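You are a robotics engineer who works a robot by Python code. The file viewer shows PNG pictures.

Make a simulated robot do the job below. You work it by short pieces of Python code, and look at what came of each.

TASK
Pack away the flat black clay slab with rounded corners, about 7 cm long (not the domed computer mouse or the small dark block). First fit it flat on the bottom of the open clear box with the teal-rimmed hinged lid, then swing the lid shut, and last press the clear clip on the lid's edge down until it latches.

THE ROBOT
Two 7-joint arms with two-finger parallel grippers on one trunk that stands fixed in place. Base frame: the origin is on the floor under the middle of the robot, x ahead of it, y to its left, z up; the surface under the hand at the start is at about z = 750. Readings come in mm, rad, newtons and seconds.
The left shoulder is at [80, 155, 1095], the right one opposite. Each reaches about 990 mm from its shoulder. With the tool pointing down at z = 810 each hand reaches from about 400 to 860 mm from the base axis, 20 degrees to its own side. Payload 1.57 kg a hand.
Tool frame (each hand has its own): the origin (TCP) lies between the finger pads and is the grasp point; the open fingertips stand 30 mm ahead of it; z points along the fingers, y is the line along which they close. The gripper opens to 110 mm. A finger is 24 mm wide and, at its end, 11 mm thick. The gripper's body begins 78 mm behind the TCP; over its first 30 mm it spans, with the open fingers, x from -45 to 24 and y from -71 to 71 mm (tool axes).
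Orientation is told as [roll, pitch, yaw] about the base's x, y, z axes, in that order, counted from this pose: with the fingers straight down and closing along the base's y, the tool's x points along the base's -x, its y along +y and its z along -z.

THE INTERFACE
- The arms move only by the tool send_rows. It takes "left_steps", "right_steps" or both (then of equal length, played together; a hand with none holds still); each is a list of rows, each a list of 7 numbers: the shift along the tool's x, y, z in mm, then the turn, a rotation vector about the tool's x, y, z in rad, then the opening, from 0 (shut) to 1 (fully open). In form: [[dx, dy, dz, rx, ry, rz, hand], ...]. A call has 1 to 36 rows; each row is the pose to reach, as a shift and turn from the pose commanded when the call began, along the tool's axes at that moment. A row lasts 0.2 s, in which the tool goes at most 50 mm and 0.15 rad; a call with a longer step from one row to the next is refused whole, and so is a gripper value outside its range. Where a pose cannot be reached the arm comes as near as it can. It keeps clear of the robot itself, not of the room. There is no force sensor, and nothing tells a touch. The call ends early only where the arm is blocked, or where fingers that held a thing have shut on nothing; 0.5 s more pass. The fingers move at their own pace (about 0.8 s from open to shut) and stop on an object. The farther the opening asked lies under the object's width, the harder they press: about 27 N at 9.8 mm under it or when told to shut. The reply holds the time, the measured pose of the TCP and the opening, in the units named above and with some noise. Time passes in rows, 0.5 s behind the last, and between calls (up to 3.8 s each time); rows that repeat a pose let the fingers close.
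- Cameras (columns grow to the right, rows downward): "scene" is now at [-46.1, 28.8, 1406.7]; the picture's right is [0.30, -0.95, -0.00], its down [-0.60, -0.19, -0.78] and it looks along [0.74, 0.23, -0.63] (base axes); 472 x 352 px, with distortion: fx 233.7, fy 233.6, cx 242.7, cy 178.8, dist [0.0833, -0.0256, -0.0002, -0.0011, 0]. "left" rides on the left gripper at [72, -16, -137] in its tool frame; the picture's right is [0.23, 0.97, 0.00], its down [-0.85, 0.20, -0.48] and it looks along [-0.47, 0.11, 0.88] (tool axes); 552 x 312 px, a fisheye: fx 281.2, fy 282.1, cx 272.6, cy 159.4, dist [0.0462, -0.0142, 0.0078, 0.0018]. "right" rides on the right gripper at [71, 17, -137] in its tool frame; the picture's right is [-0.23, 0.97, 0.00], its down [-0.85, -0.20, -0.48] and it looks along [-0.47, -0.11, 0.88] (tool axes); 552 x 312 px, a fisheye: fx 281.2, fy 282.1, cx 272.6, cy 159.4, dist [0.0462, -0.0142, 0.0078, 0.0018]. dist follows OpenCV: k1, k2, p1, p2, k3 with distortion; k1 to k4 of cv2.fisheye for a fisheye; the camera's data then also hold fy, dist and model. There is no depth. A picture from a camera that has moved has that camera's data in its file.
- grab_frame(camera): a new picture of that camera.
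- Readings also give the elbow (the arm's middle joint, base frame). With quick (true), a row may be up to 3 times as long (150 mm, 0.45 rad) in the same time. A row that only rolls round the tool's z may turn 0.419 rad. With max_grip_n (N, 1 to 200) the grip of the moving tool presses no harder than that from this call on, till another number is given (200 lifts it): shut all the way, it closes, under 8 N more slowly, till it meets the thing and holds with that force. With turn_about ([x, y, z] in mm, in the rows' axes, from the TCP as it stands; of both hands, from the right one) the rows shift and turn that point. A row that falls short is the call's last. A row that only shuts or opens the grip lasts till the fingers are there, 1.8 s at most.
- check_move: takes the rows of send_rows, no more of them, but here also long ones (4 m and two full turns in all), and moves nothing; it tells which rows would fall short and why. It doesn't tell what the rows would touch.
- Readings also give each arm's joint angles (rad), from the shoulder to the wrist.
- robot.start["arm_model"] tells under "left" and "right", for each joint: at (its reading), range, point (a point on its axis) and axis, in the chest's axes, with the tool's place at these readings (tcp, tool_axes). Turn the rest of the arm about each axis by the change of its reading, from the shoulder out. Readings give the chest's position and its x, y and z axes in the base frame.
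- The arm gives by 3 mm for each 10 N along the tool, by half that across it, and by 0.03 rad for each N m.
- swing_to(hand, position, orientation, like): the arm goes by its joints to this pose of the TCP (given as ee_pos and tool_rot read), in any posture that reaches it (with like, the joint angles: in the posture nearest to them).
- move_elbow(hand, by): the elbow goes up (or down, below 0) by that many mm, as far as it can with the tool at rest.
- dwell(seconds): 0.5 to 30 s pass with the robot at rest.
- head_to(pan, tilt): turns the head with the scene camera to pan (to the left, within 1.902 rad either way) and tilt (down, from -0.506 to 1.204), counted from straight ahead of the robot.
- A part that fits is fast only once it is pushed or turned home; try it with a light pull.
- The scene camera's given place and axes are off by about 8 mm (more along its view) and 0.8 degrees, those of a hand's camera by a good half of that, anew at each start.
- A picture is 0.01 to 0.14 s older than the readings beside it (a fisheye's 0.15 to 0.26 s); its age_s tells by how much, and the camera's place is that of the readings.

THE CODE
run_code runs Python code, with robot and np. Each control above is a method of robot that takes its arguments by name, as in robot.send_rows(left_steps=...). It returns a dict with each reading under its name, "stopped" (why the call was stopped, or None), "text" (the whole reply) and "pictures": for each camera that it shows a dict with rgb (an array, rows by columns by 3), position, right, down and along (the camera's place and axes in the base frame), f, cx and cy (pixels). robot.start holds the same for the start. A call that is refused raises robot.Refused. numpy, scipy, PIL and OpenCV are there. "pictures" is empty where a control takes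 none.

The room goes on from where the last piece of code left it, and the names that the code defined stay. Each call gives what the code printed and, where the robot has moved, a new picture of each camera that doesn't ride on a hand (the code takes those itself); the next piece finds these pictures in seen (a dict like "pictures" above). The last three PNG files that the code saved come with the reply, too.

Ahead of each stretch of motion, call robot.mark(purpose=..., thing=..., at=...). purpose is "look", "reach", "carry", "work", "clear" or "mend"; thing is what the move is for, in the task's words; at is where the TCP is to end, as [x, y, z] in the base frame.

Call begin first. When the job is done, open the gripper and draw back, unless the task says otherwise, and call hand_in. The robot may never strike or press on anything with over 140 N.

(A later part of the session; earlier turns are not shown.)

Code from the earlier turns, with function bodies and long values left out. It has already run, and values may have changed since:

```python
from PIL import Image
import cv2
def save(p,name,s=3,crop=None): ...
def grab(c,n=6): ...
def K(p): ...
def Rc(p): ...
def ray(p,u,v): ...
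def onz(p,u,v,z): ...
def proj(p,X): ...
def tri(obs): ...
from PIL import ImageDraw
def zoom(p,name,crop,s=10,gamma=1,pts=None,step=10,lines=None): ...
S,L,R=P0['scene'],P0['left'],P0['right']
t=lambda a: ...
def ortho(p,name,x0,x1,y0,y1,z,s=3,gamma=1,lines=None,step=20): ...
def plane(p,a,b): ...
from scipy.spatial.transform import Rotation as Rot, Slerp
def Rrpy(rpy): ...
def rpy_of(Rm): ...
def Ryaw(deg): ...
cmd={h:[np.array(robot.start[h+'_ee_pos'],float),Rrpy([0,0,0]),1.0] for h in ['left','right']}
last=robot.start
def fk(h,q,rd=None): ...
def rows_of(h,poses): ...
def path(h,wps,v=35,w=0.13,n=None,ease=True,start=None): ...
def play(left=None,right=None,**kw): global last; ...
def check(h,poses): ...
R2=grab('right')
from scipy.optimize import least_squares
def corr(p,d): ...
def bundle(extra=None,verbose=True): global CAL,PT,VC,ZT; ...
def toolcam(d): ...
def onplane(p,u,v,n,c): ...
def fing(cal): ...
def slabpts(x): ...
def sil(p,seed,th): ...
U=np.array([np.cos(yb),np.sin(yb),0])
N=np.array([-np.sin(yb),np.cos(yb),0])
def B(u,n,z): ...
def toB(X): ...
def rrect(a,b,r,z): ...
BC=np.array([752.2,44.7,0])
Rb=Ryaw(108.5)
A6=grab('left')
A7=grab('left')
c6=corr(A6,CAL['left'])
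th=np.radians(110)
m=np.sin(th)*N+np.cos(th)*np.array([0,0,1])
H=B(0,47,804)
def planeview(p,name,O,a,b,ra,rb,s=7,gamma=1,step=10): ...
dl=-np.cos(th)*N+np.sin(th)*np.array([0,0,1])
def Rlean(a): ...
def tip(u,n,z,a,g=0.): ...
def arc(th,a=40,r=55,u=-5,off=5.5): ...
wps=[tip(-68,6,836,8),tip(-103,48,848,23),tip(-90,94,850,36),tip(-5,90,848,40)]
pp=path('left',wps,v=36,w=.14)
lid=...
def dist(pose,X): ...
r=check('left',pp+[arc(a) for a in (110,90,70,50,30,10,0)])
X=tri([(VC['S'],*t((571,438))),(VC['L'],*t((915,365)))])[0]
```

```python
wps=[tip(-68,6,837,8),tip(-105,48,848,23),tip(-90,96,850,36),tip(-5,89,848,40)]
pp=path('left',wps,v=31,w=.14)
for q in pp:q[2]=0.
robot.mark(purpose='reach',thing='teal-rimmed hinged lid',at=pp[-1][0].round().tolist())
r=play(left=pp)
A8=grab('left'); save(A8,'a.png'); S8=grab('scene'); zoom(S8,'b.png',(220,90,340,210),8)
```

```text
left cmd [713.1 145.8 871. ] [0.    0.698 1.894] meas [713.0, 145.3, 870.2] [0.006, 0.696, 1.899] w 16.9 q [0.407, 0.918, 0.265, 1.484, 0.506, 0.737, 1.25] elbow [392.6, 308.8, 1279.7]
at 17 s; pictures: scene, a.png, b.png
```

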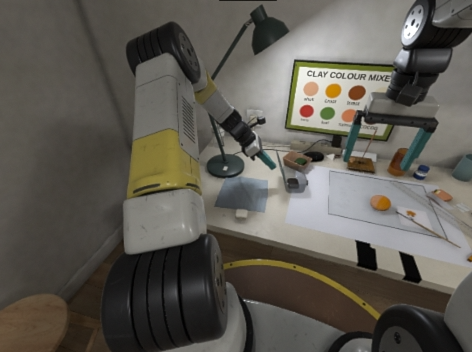

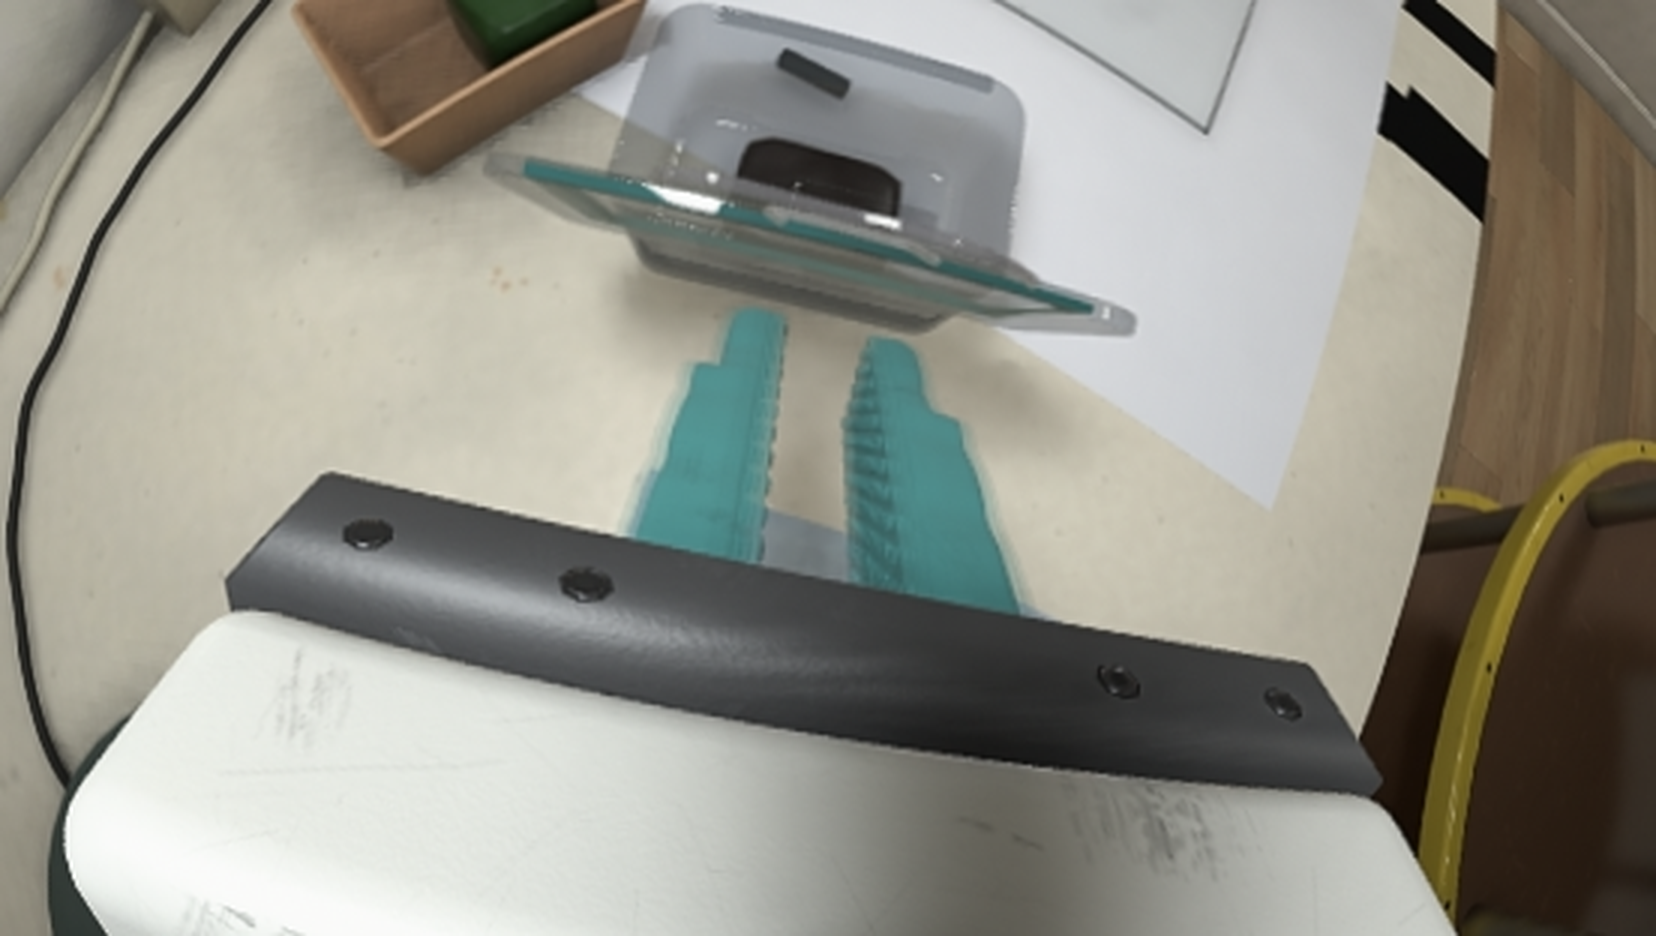

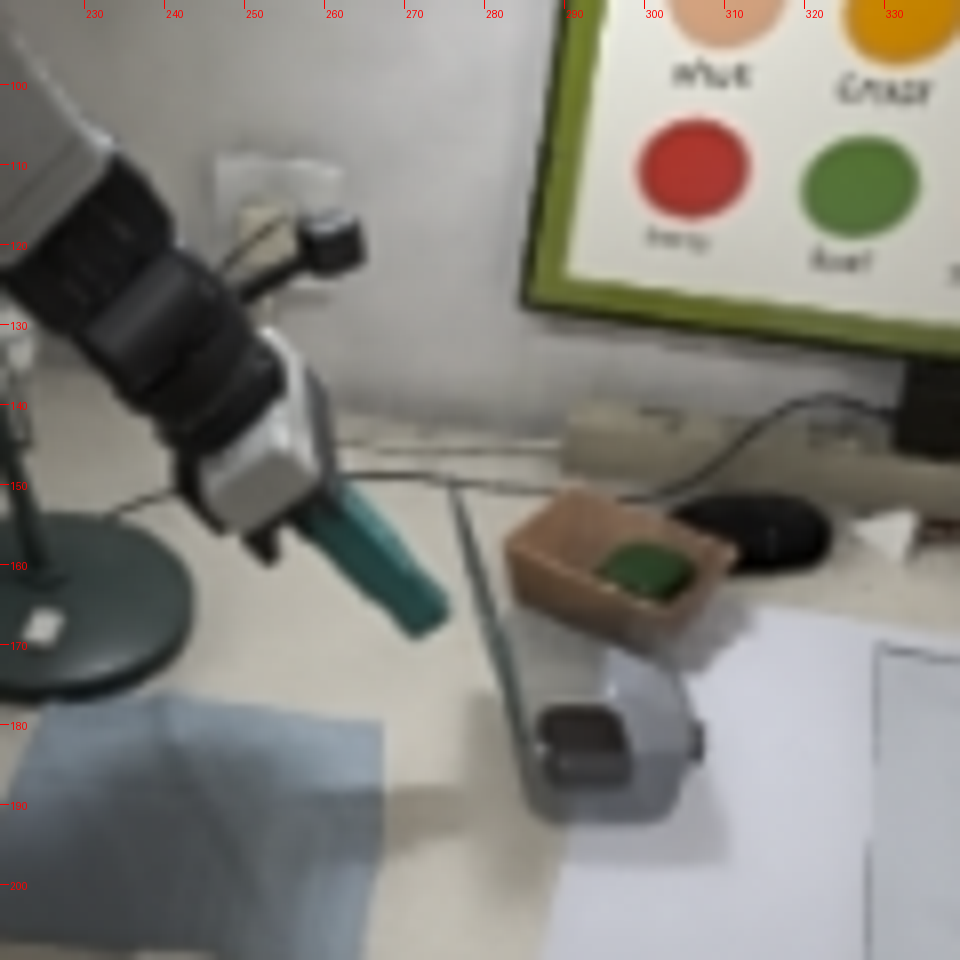

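```python
c8=corr(A8,CAL['left'])
print('gasket',[toB(tri([(c8,*t(a)),(VC[v],*b)])[0]) for a,v,b in (((524,160),'A2',(13.3,122.3)),((1094,305),'A1',(171.3,64.3)))])
robot.mark(purpose='work',thing='teal-rimmed hinged lid',at=arc(0)[0].round().tolist())
r=play(left=[arc(a,u=-3) for a in (113,106,96,84,72,60,48,36,26,20)])
A9=grab('left'); save(A9,'a.png'); S9=grab('scene'); zoom(S9,'b.png',(220,90,340,210),8); R9=grab('right'); zoom(R9,'c.png',(325,125,425,220),8)
```

```text
gasket [array([ 58.119,  71.271, 882.13 ]), array([-55.648,  75.815, 884.464])]
left cmd [744.7  57.8 853.5] [0.    0.698 1.894] meas [743.4, 55.8, 854.8] [0.001, 0.696, 1.893] w 0.1 q [0.246, 1.0, 0.255, 1.405, 0.522, 0.66, 1.347] elbow [420.6, 256.0, 1262.3]
at 20 s; pictures: scene, a.png, b.png, c.png
```

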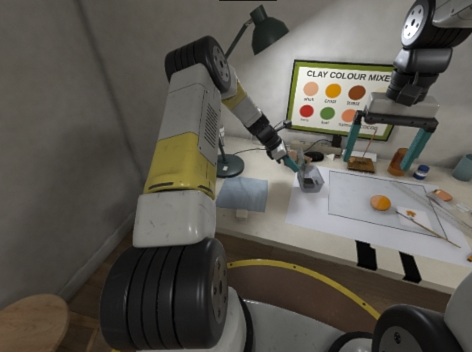

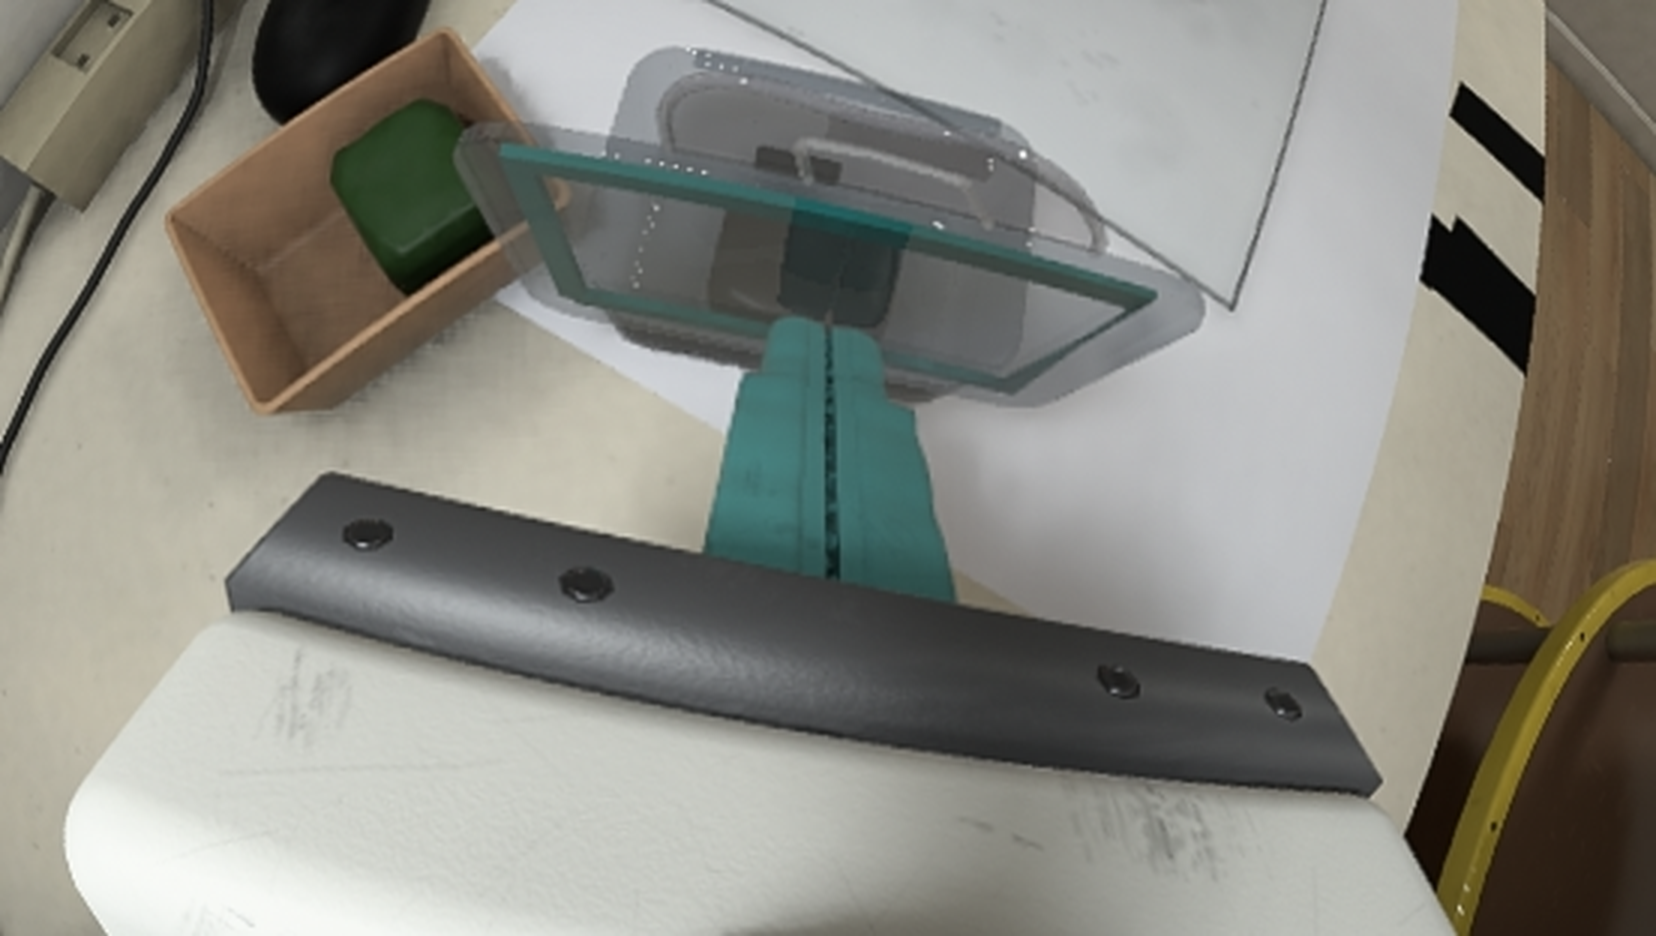

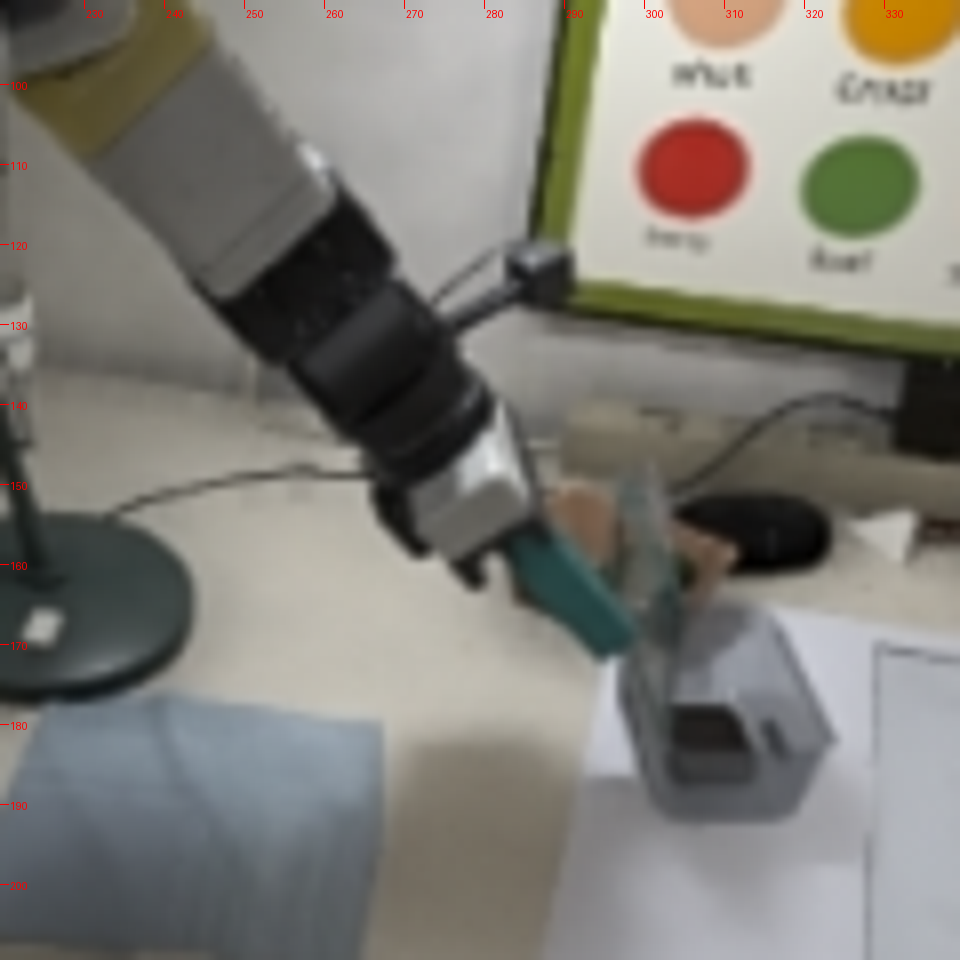

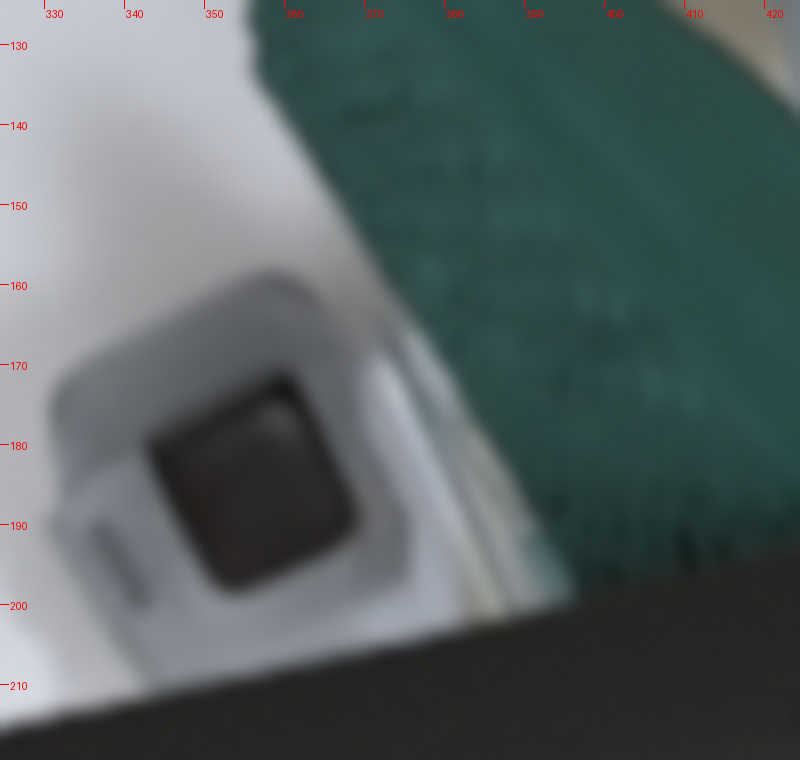

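```python
A9=grab('left',10)
c9=corr(A9,CAL['left']); r9=corr(R9,CAL['right']); s9=corr(S9,CAL['scene'])
print('glass check',onz(c9,*t((1232,308)),749),onz(r9,*t((913,381)),749))
print('block now',onz(r9,339.8,195,750),onz(s9,316.3,182,750),'was',onz(corr(R2,CAL['right']),357.2,186.5,750),onz(corr(S8,CAL['scene']),306.3,182,750))
print('block was ends',[tri([(VC['A5'],*a),(c6,*t(b)),(c8,*t(c))]) for a,b,c in (((261,12),(772,35),(782,56)),((291.5,30.5),(898,111),(845,89)))])
ortho(c9,'a.png',660,880,-110,110,804,s=5,gamma=1,step=10,lines=[rrect(122,83,12,804)])
ortho(c9,'b.png',660,880,-110,110,750,s=5,gamma=.8,step=10)
ortho(r9,'c.png',660,880,-110,110,750,s=5,gamma=1,step=10)
```

```text
glass check [ 623.884 -104.244  749.   ] [ 625.924 -100.892  749.   ]
block now [795.394 -52.032 750.   ] [793.592 -50.65  750.   ] was [782.117 -15.403 750.   ] [781.299 -10.031 750.   ]
block was ends [(array([795.104, -13.653, 753.888]), [array([1.3, 0.1]), array([-1.4, -0.1]), array([-0.2, -0. ])]), (array([766.145, -13.939, 754.154]), [array([0.9, 0.2]), array([-2. , -0.4]), array([0.4, 0. ])])]
at 20 s; pictures: a.png, b.png, c.png
```

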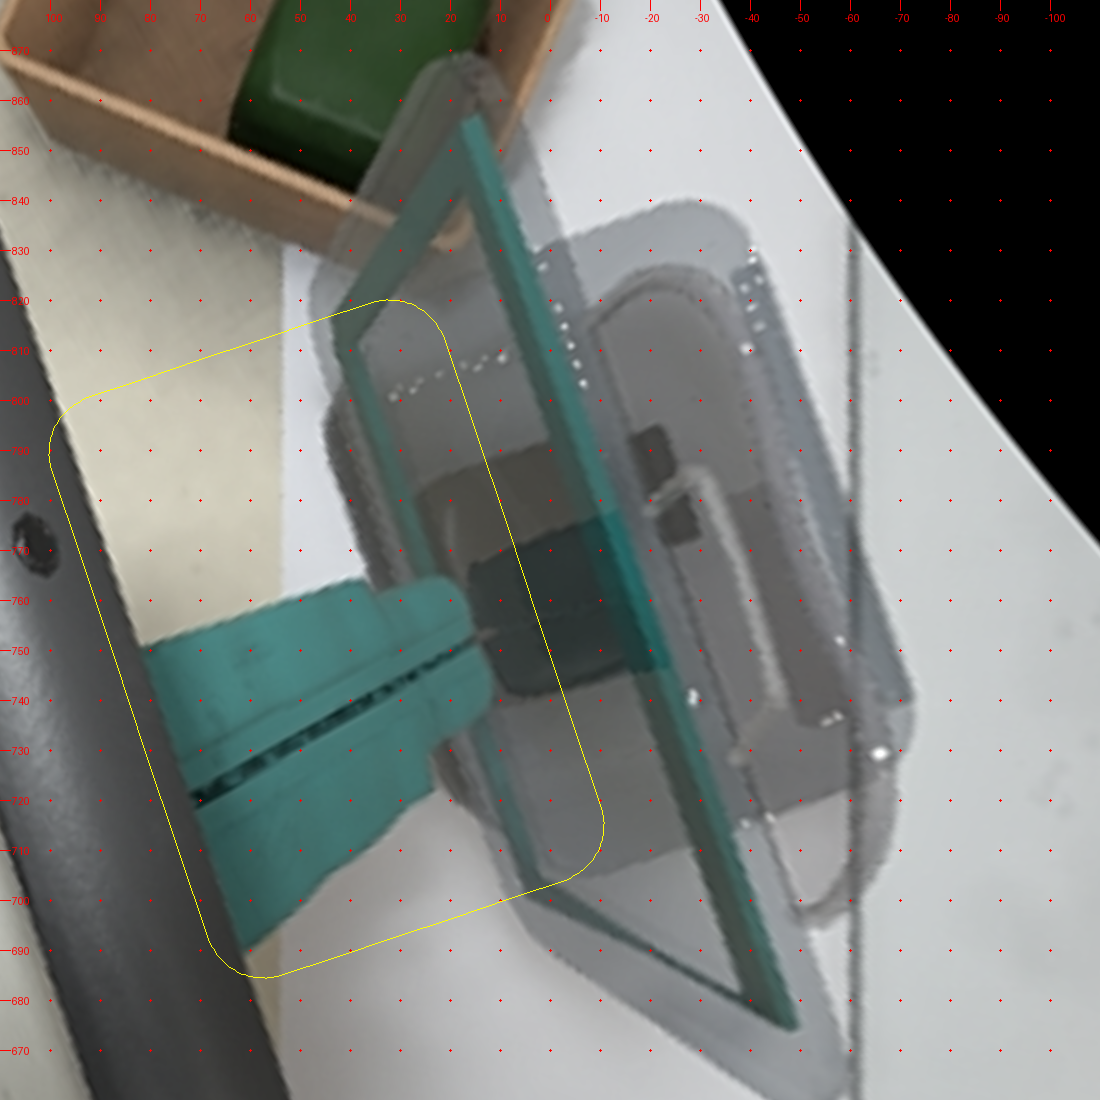

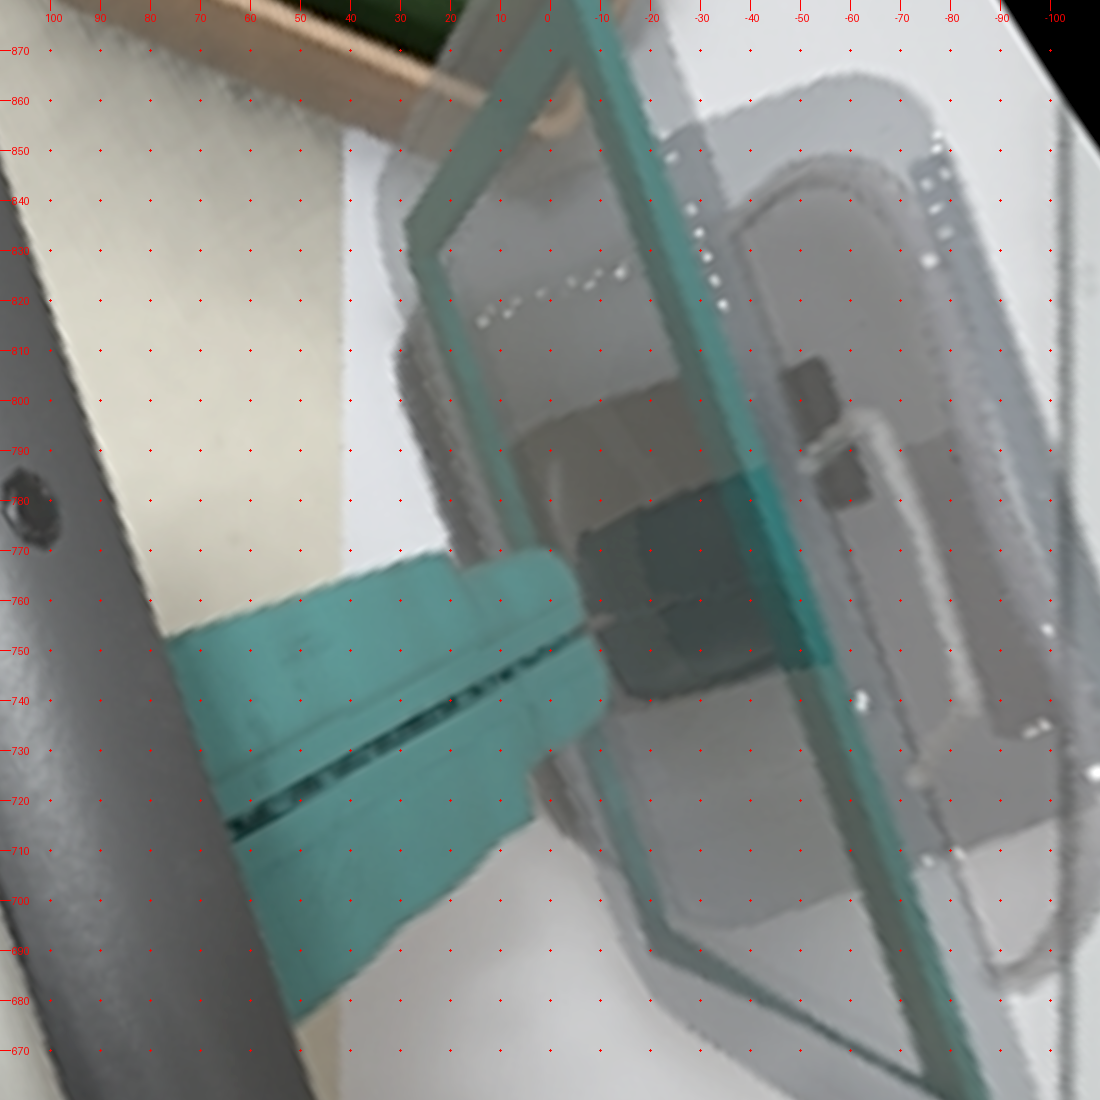

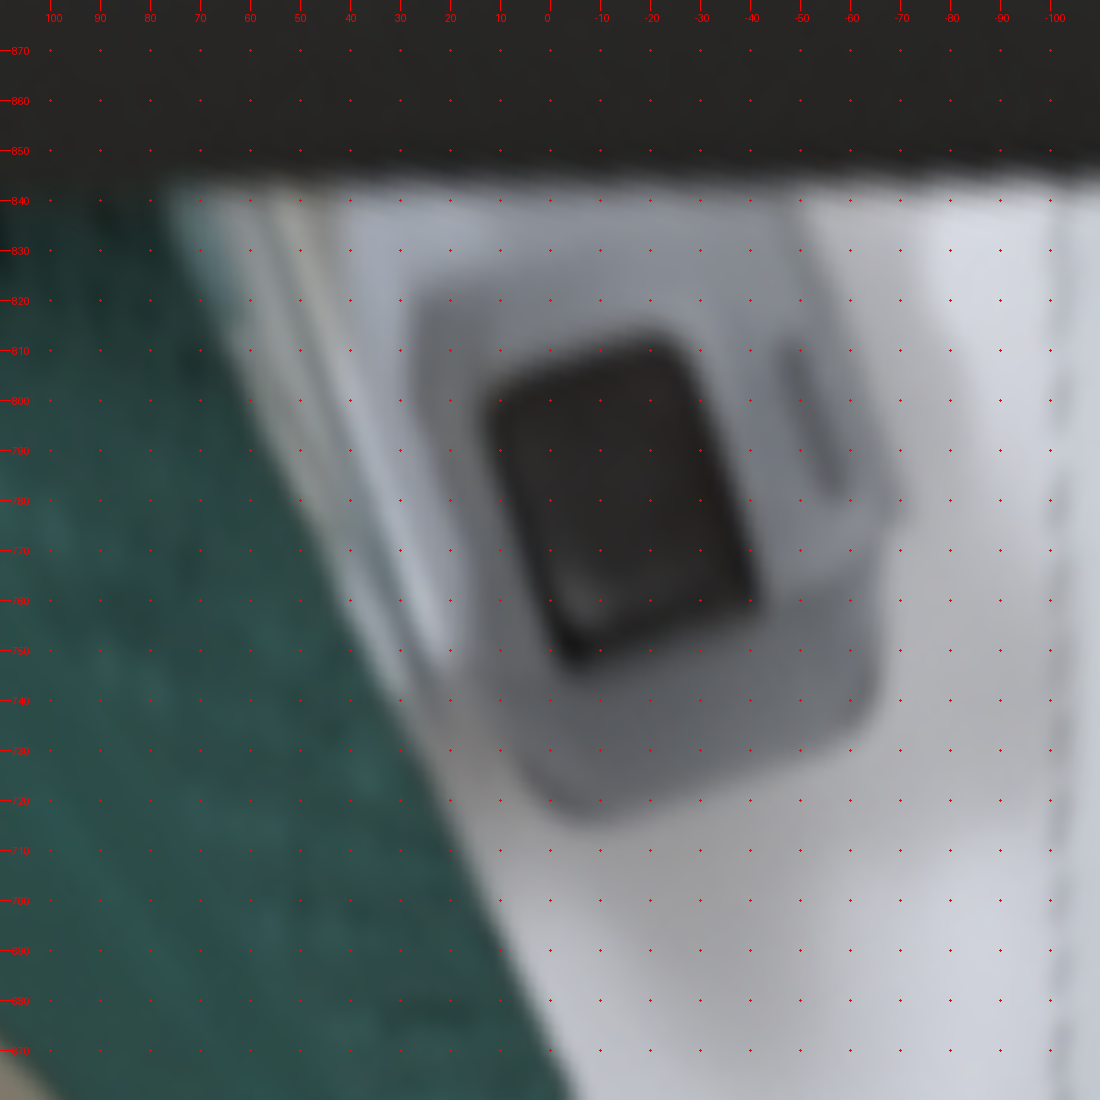

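```python
zoom(A9,'a.png',(145,5,410,145),6,gamma=.9)
zoom(A8,'b.png',(155,0,390,120),6,gamma=1.2)
gA9=np.array([t(a) for a in ((500,143),(1160,293),(1010,394),(560,298))])
def lidpts(x,loc):
    du,dn,dyaw,th,dz=x; o=[]
    for u,r_,off in loc:
        n=44-r_*np.cos(th)+off*np.sin(th); z=803+r_*np.sin(th)+off*np.cos(th)+dz
        o.append(B(du+u*np.cos(dyaw)-n*np.sin(dyaw),dn+u*np.sin(dyaw)+n*np.cos(dyaw),z))
    return np.array(o)
G=[(58.5,84,2.4),(-58.5,84,2.4),(-58.5,4.5,2.4),(58.5,4.5,2.4)]
s_=least_squares(lambda x:(proj(c9,lidpts(x,G))-gA9).ravel(),[0,-62,0,1.55,0]); print(s_.x,np.degrees(s_.x[2:4]),s_.fun)
print('tip',toB(np.array(last['left_ee_pos'])+30*cmd['left'][1][:,2]))
ls=[proj(s9,rrect(122,83,12,804)-63*N),proj(s9,rrect(110,71,12,748)-63*N)]
zoom(S9,'c.png',(280,140,335,200),16,lines=ls)
```

```text
[  0.176 -66.12    0.012   1.618  -0.   ] [ 0.707 92.701] [-0.696 -0.335  0.401  0.116 -1.062 -0.285  1.501  0.544]
tip [ -4.823  -5.965 831.819]
at 20 s; pictures: a.png, b.png, c.png
```

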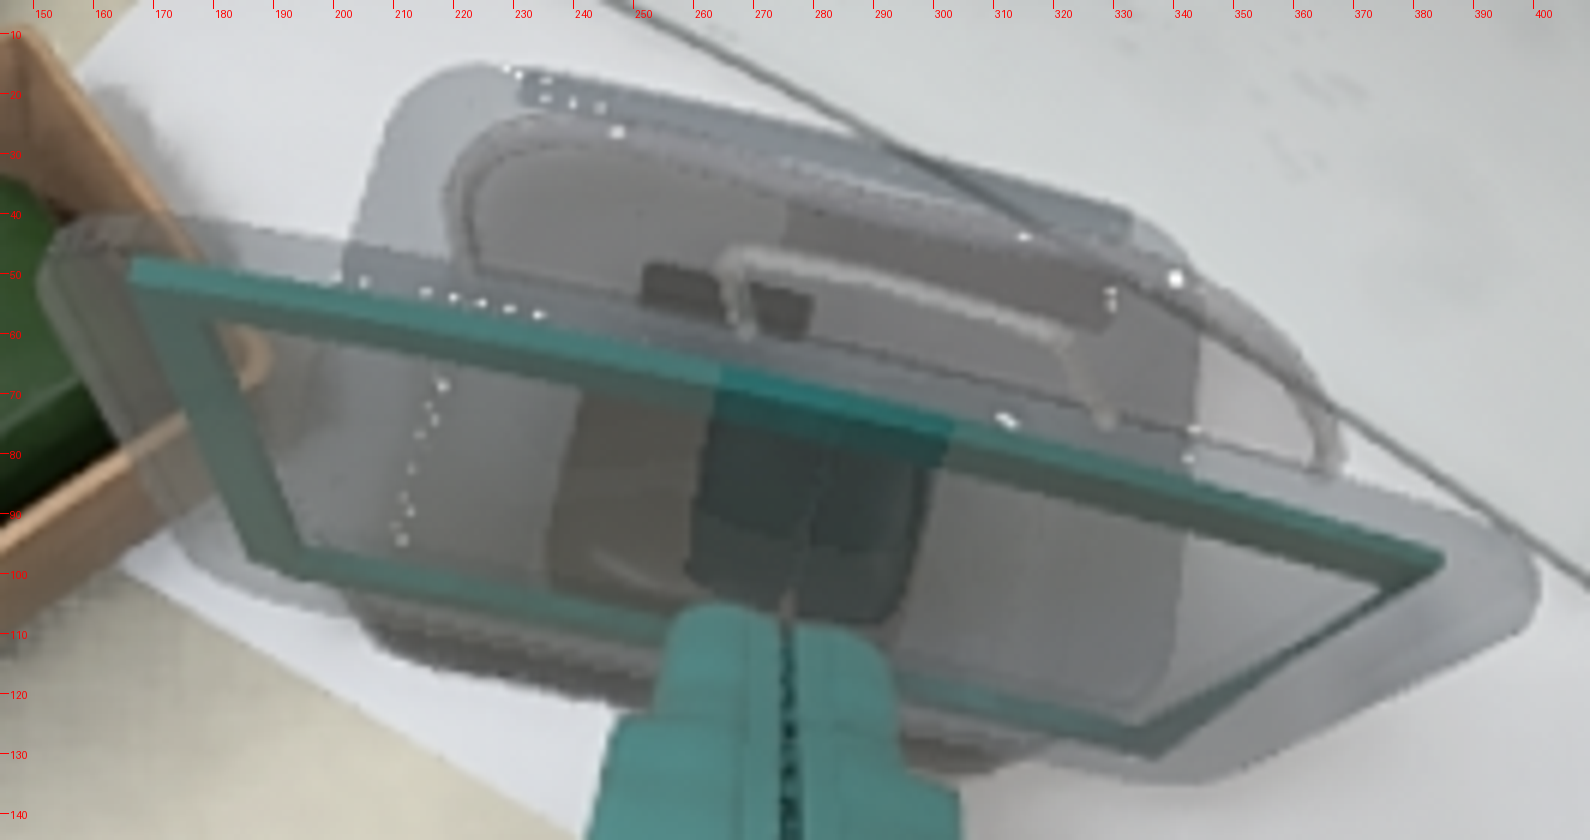

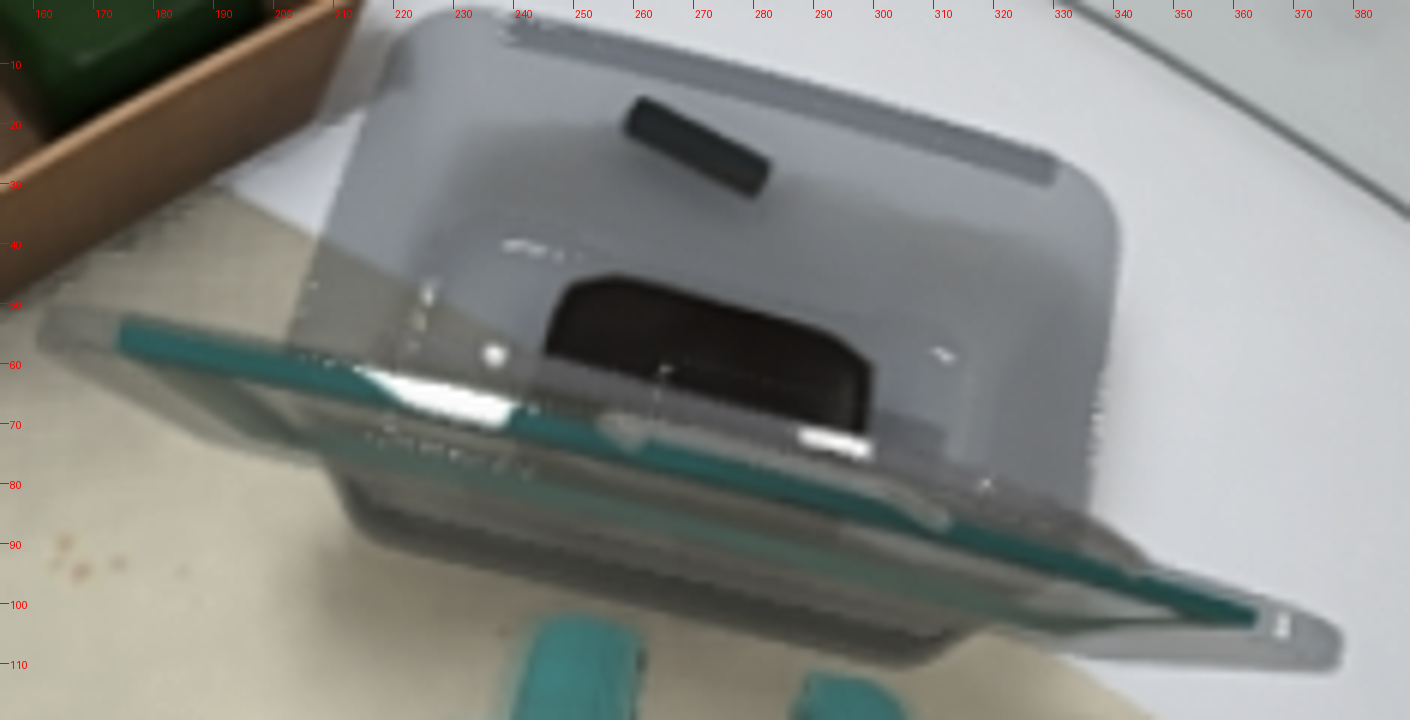

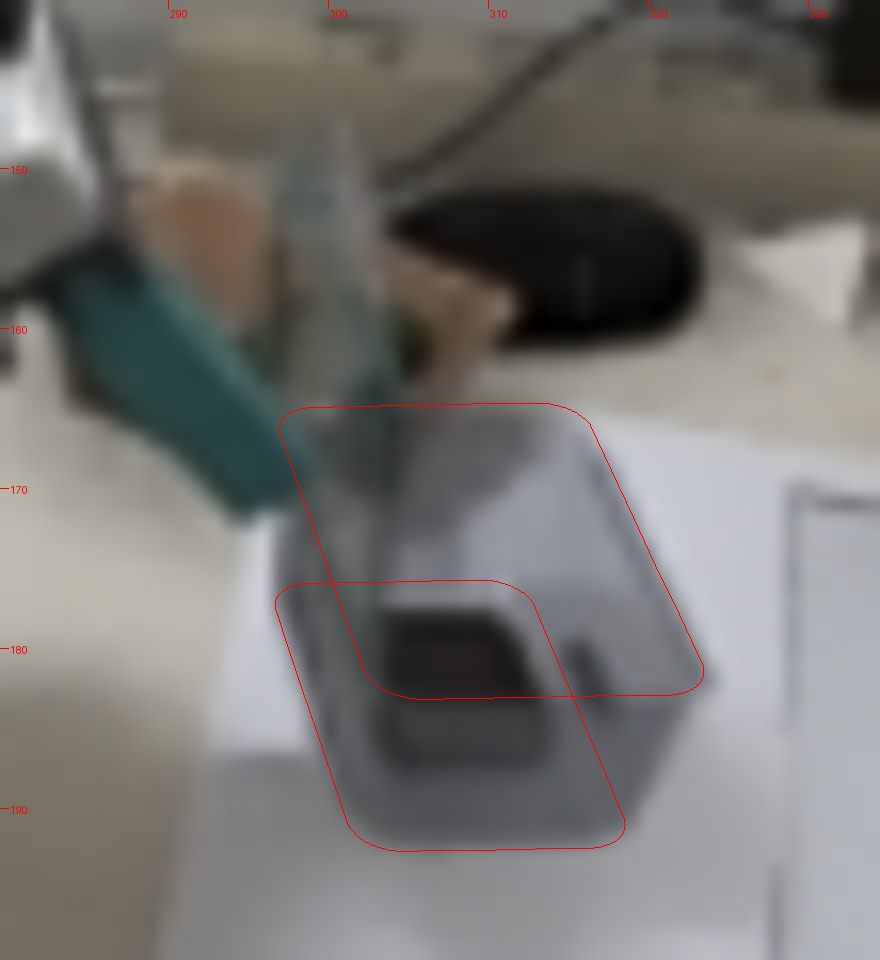

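```python
def Rr(a,b): return Rot.from_rotvec(-N*np.radians(b)).as_matrix()@Rlean(a)
def rtip(u,n,z,a=-35,b=24,g=.22):
    Rm=Rr(a,b); return [B(u,n,z)-30*Rm[:,2],Rm,g]
print('tool axes in box frame',[toB(BC+Rr(-35,24)[:,i]) for i in range(3)])
print('ball',onz(VC['R'],*t((680,576)),780),'wood',onz(VC['S'],*t((1085,512)),750))
def arc2(th,dn=0,rA=70,u=-1,off=5.5,a=40):
    T=np.radians(th);A_=np.radians(a)
    r_,sg=(rA,-1) if th>=a else (rA-22,1)
    return tip(u,dn+44-r_*np.cos(T)+off*np.sin(T)-sg*11*np.cos(A_),803+r_*np.sin(T)+off*np.cos(T)+sg*11*np.sin(A_),a)
pre=rtip(2,-132,779)
mid=rtip(-25,-160,835)
rp=path('right',[(mid[0],Slerp([0,1],Rot.from_matrix([cmd['right'][1],pre[1]]))(.93).as_matrix(),.22),pre],v=36,w=.146)
lp=path('left',[tip(-2,3,845,40),arc2(90,-63.5,off=10)],n=4)
lp=[cmd['left']]*(len(rp)-4)+lp
for q in rp[-6:]: print(toB(q[0]+30*q[1][:,2]).round(),'wrist',(q[0]-243*q[1][:,2]).round())
c=robot.check_move(left_steps=rows_of('left',lp),right_steps=rows_of('right',rp)); print(len(rp),c['text'])
ths=[90,90,84,76,68,60,52,44,37,32]; ss=[0,0,8,17,26,35,44,52,58,62]
l2=[arc2(a,-63.5+s) for a,s in zip(ths,ss)]; r2=[rtip(2,-112+s,776) for s in ss]
l3=[arc2(a) for a in (20,0,0,0)]; r3=[rtip(0,-85,800,-25,20,0),rtip(0,-72,830,-15,15,0),rtip(0,-68,800,-15,15,0),rtip(0,-58,780,-15,15,0)]
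c2=robot.check_move(left_steps=rows_of('left',lp+l2+l3),right_steps=rows_of('right',rp+r2+r3)); print(c2['text'])
if 'every row is in reach' in c['text'] and 'every row is in reach' in c2['text']:
    robot.mark(purpose='mend',thing='clear box',at=pre[0].round().tolist())
    r=play(left=lp,right=rp,max_grip_n=200)
    A10=grab('left');R10=grab('right');S10=grab('scene')
    save(A10,'a.png');save(R10,'b.png');zoom(S10,'c.png',(250,100,400,220),8)
```

```text
tool axes in box frame [array([ 0.233, -0.819, -0.524]), array([-0.914,  0.   , -0.407]), array([ 0.333,  0.574, -0.748])]
ball [ 712.617 -274.288  780.   ] wood [ 936.722 -237.245  750.   ]
[ -53. -155.  889.] wrist [ 684. -257. 1115.]
[ -40. -158.  868.] wrist [ 703. -268. 1087.]
[ -29. -160.  846.] wrist [ 722. -278. 1059.]
[ -19. -159.  823.] wrist [ 740. -282. 1031.]
[  -5. -142.  794.] wrist [ 753. -266. 1000.]
[   2. -132.  779.] wrist [ 759. -257.  983.]
17 every row is in reach
every row is in reach
left cmd [745.5  61.7 888.9] [0.    0.698 1.894] meas [744.5, 59.8, 889.1] [0.001, 0.696, 1.893] w 0.1 q [0.237, 0.935, 0.243, 1.417, 0.52, 0.703, 1.381] elbow [410.2, 259.4, 1285.1]
right cmd [792.  -99.3 801.4] [-0.498 -0.552  2.171] meas [791.2, -100.4, 802.1] [-0.496, -0.557, 2.169] w 24.0 q [0.471, 1.36, 0.728, 0.963, -0.175, 0.911, -2.211] elbow [437.8, -316.8, 1123.5]
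at 23 s; pictures: scene, a.png, b.png, c.png
```

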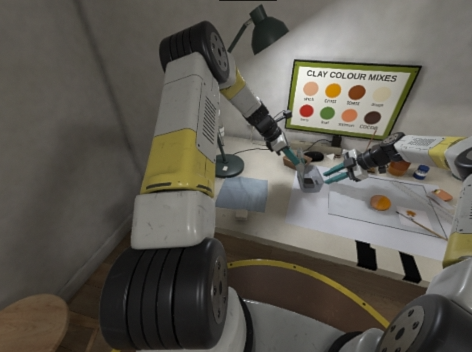

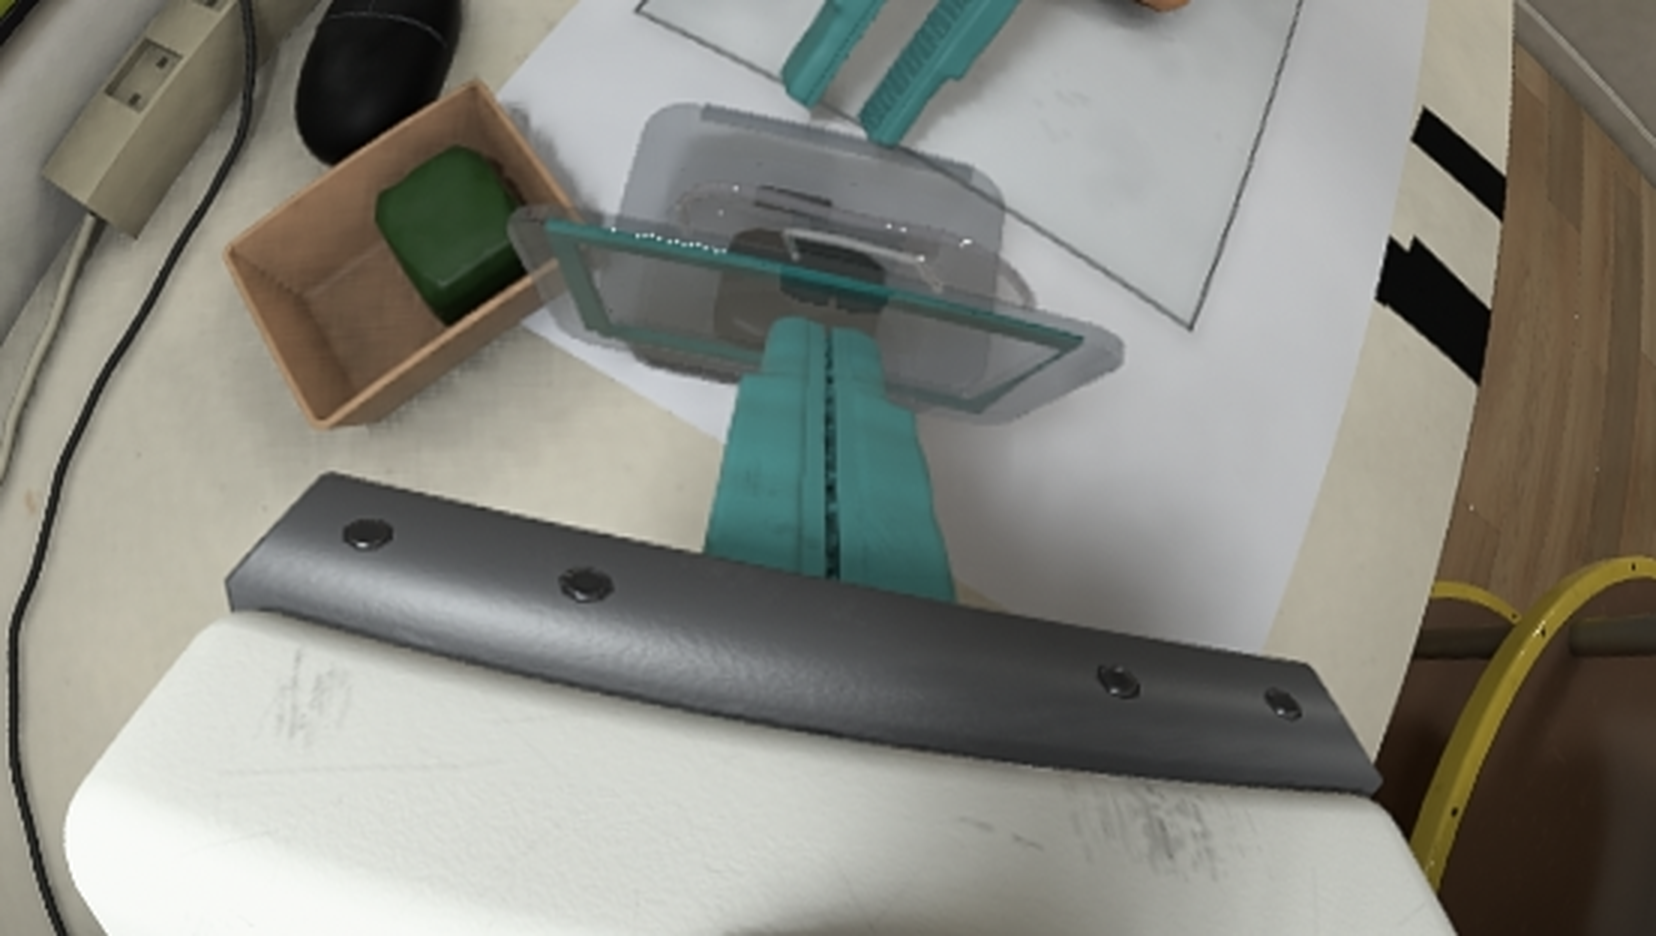

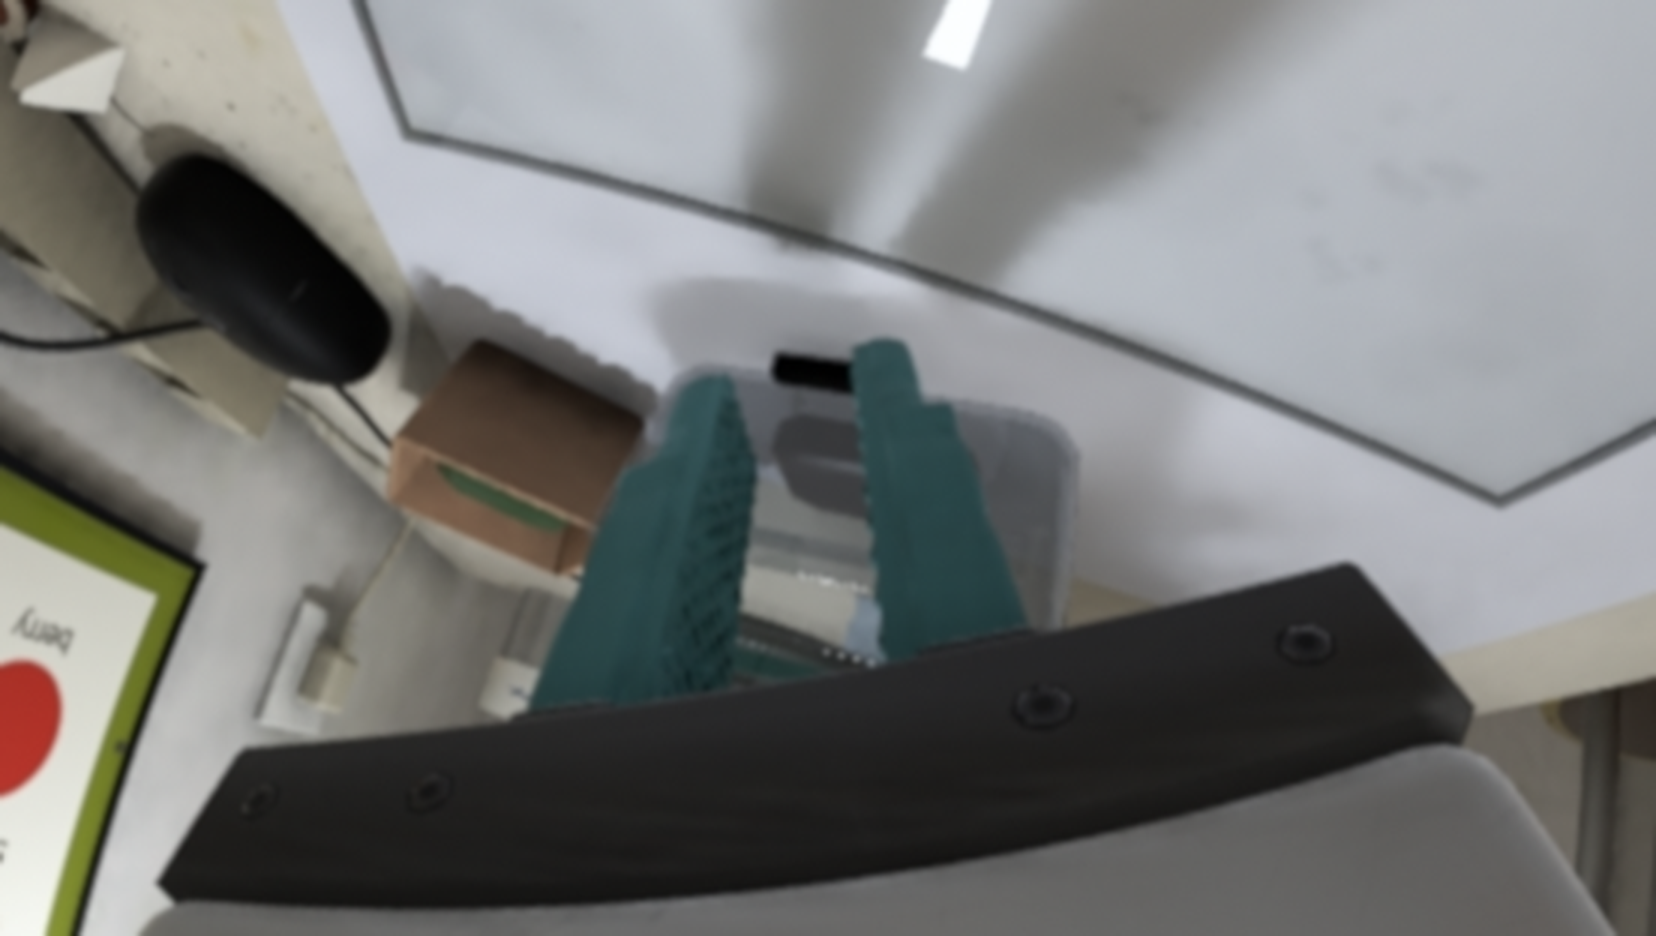

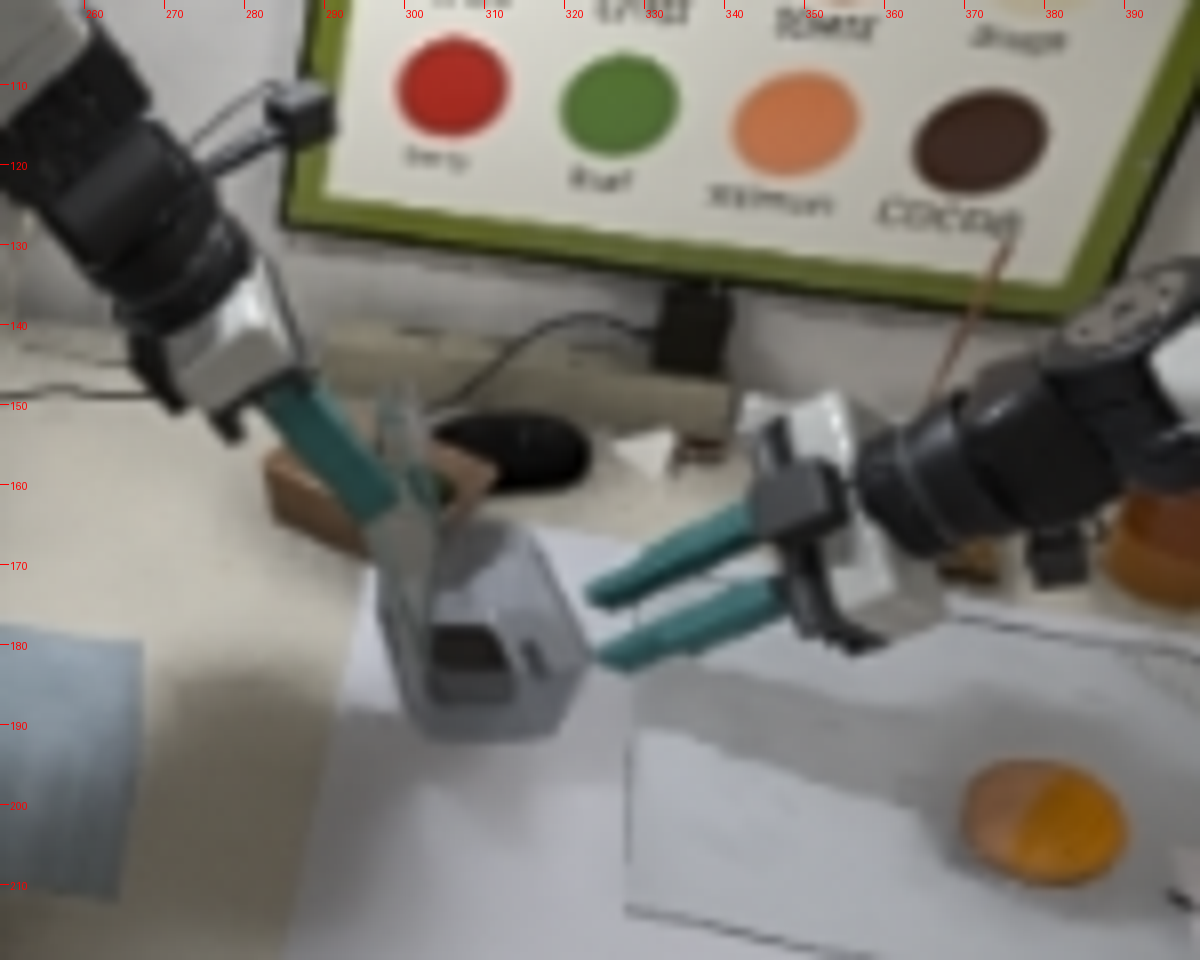

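```python
robot.mark(purpose='mend',thing='clear box and its hinged lid',at=rtip(2,-50,776)[0].round().tolist())
ths=[86,80,73,66]; ss=[5,12,20,28]
l2=[arc2(90,-63.5,off=9),arc2(90,-63.5,off=7.5)]+[arc2(a,-63.5+s,off=6.5) for a,s in zip(ths,ss)]
r2=[rtip(2,-121,777),rtip(2,-112,776)]+[rtip(2,-111.5+s,776) for s in ss]
r=play(left=l2,right=r2)
def look():
    global AL,AR,AS,cl,cr,cs
    AL=grab('left');AR=grab('right');AS=grab('scene')
    cl,cr,cs=corr(AL,CAL['left']),corr(AR,CAL['right']),corr(AS,CAL['scene'])
    save(AL,'a.png');save(AR,'b.png');zoom(AS,'c.png',(250,110,370,210),9)
look()
```

```text
left cmd [746.9  57.4 885.5] [0.    0.698 1.894] meas [746.0, 57.1, 887.6] [0.001, 0.696, 1.893] w 0.1 q [0.23, 0.946, 0.241, 1.407, 0.52, 0.7, 1.384] elbow [412.5, 253.2, 1282.3]
right cmd [776.6 -53.3 798.4] [-0.498 -0.552  2.171] meas [775.0, -53.1, 798.6] [-0.494, -0.547, 2.166] w 24.0 q [0.445, 1.321, 0.717, 1.108, -0.178, 0.784, -2.152] elbow [441.9, -305.5, 1138.9]
at 26 s; pictures: scene, a.png, b.png, c.png
```

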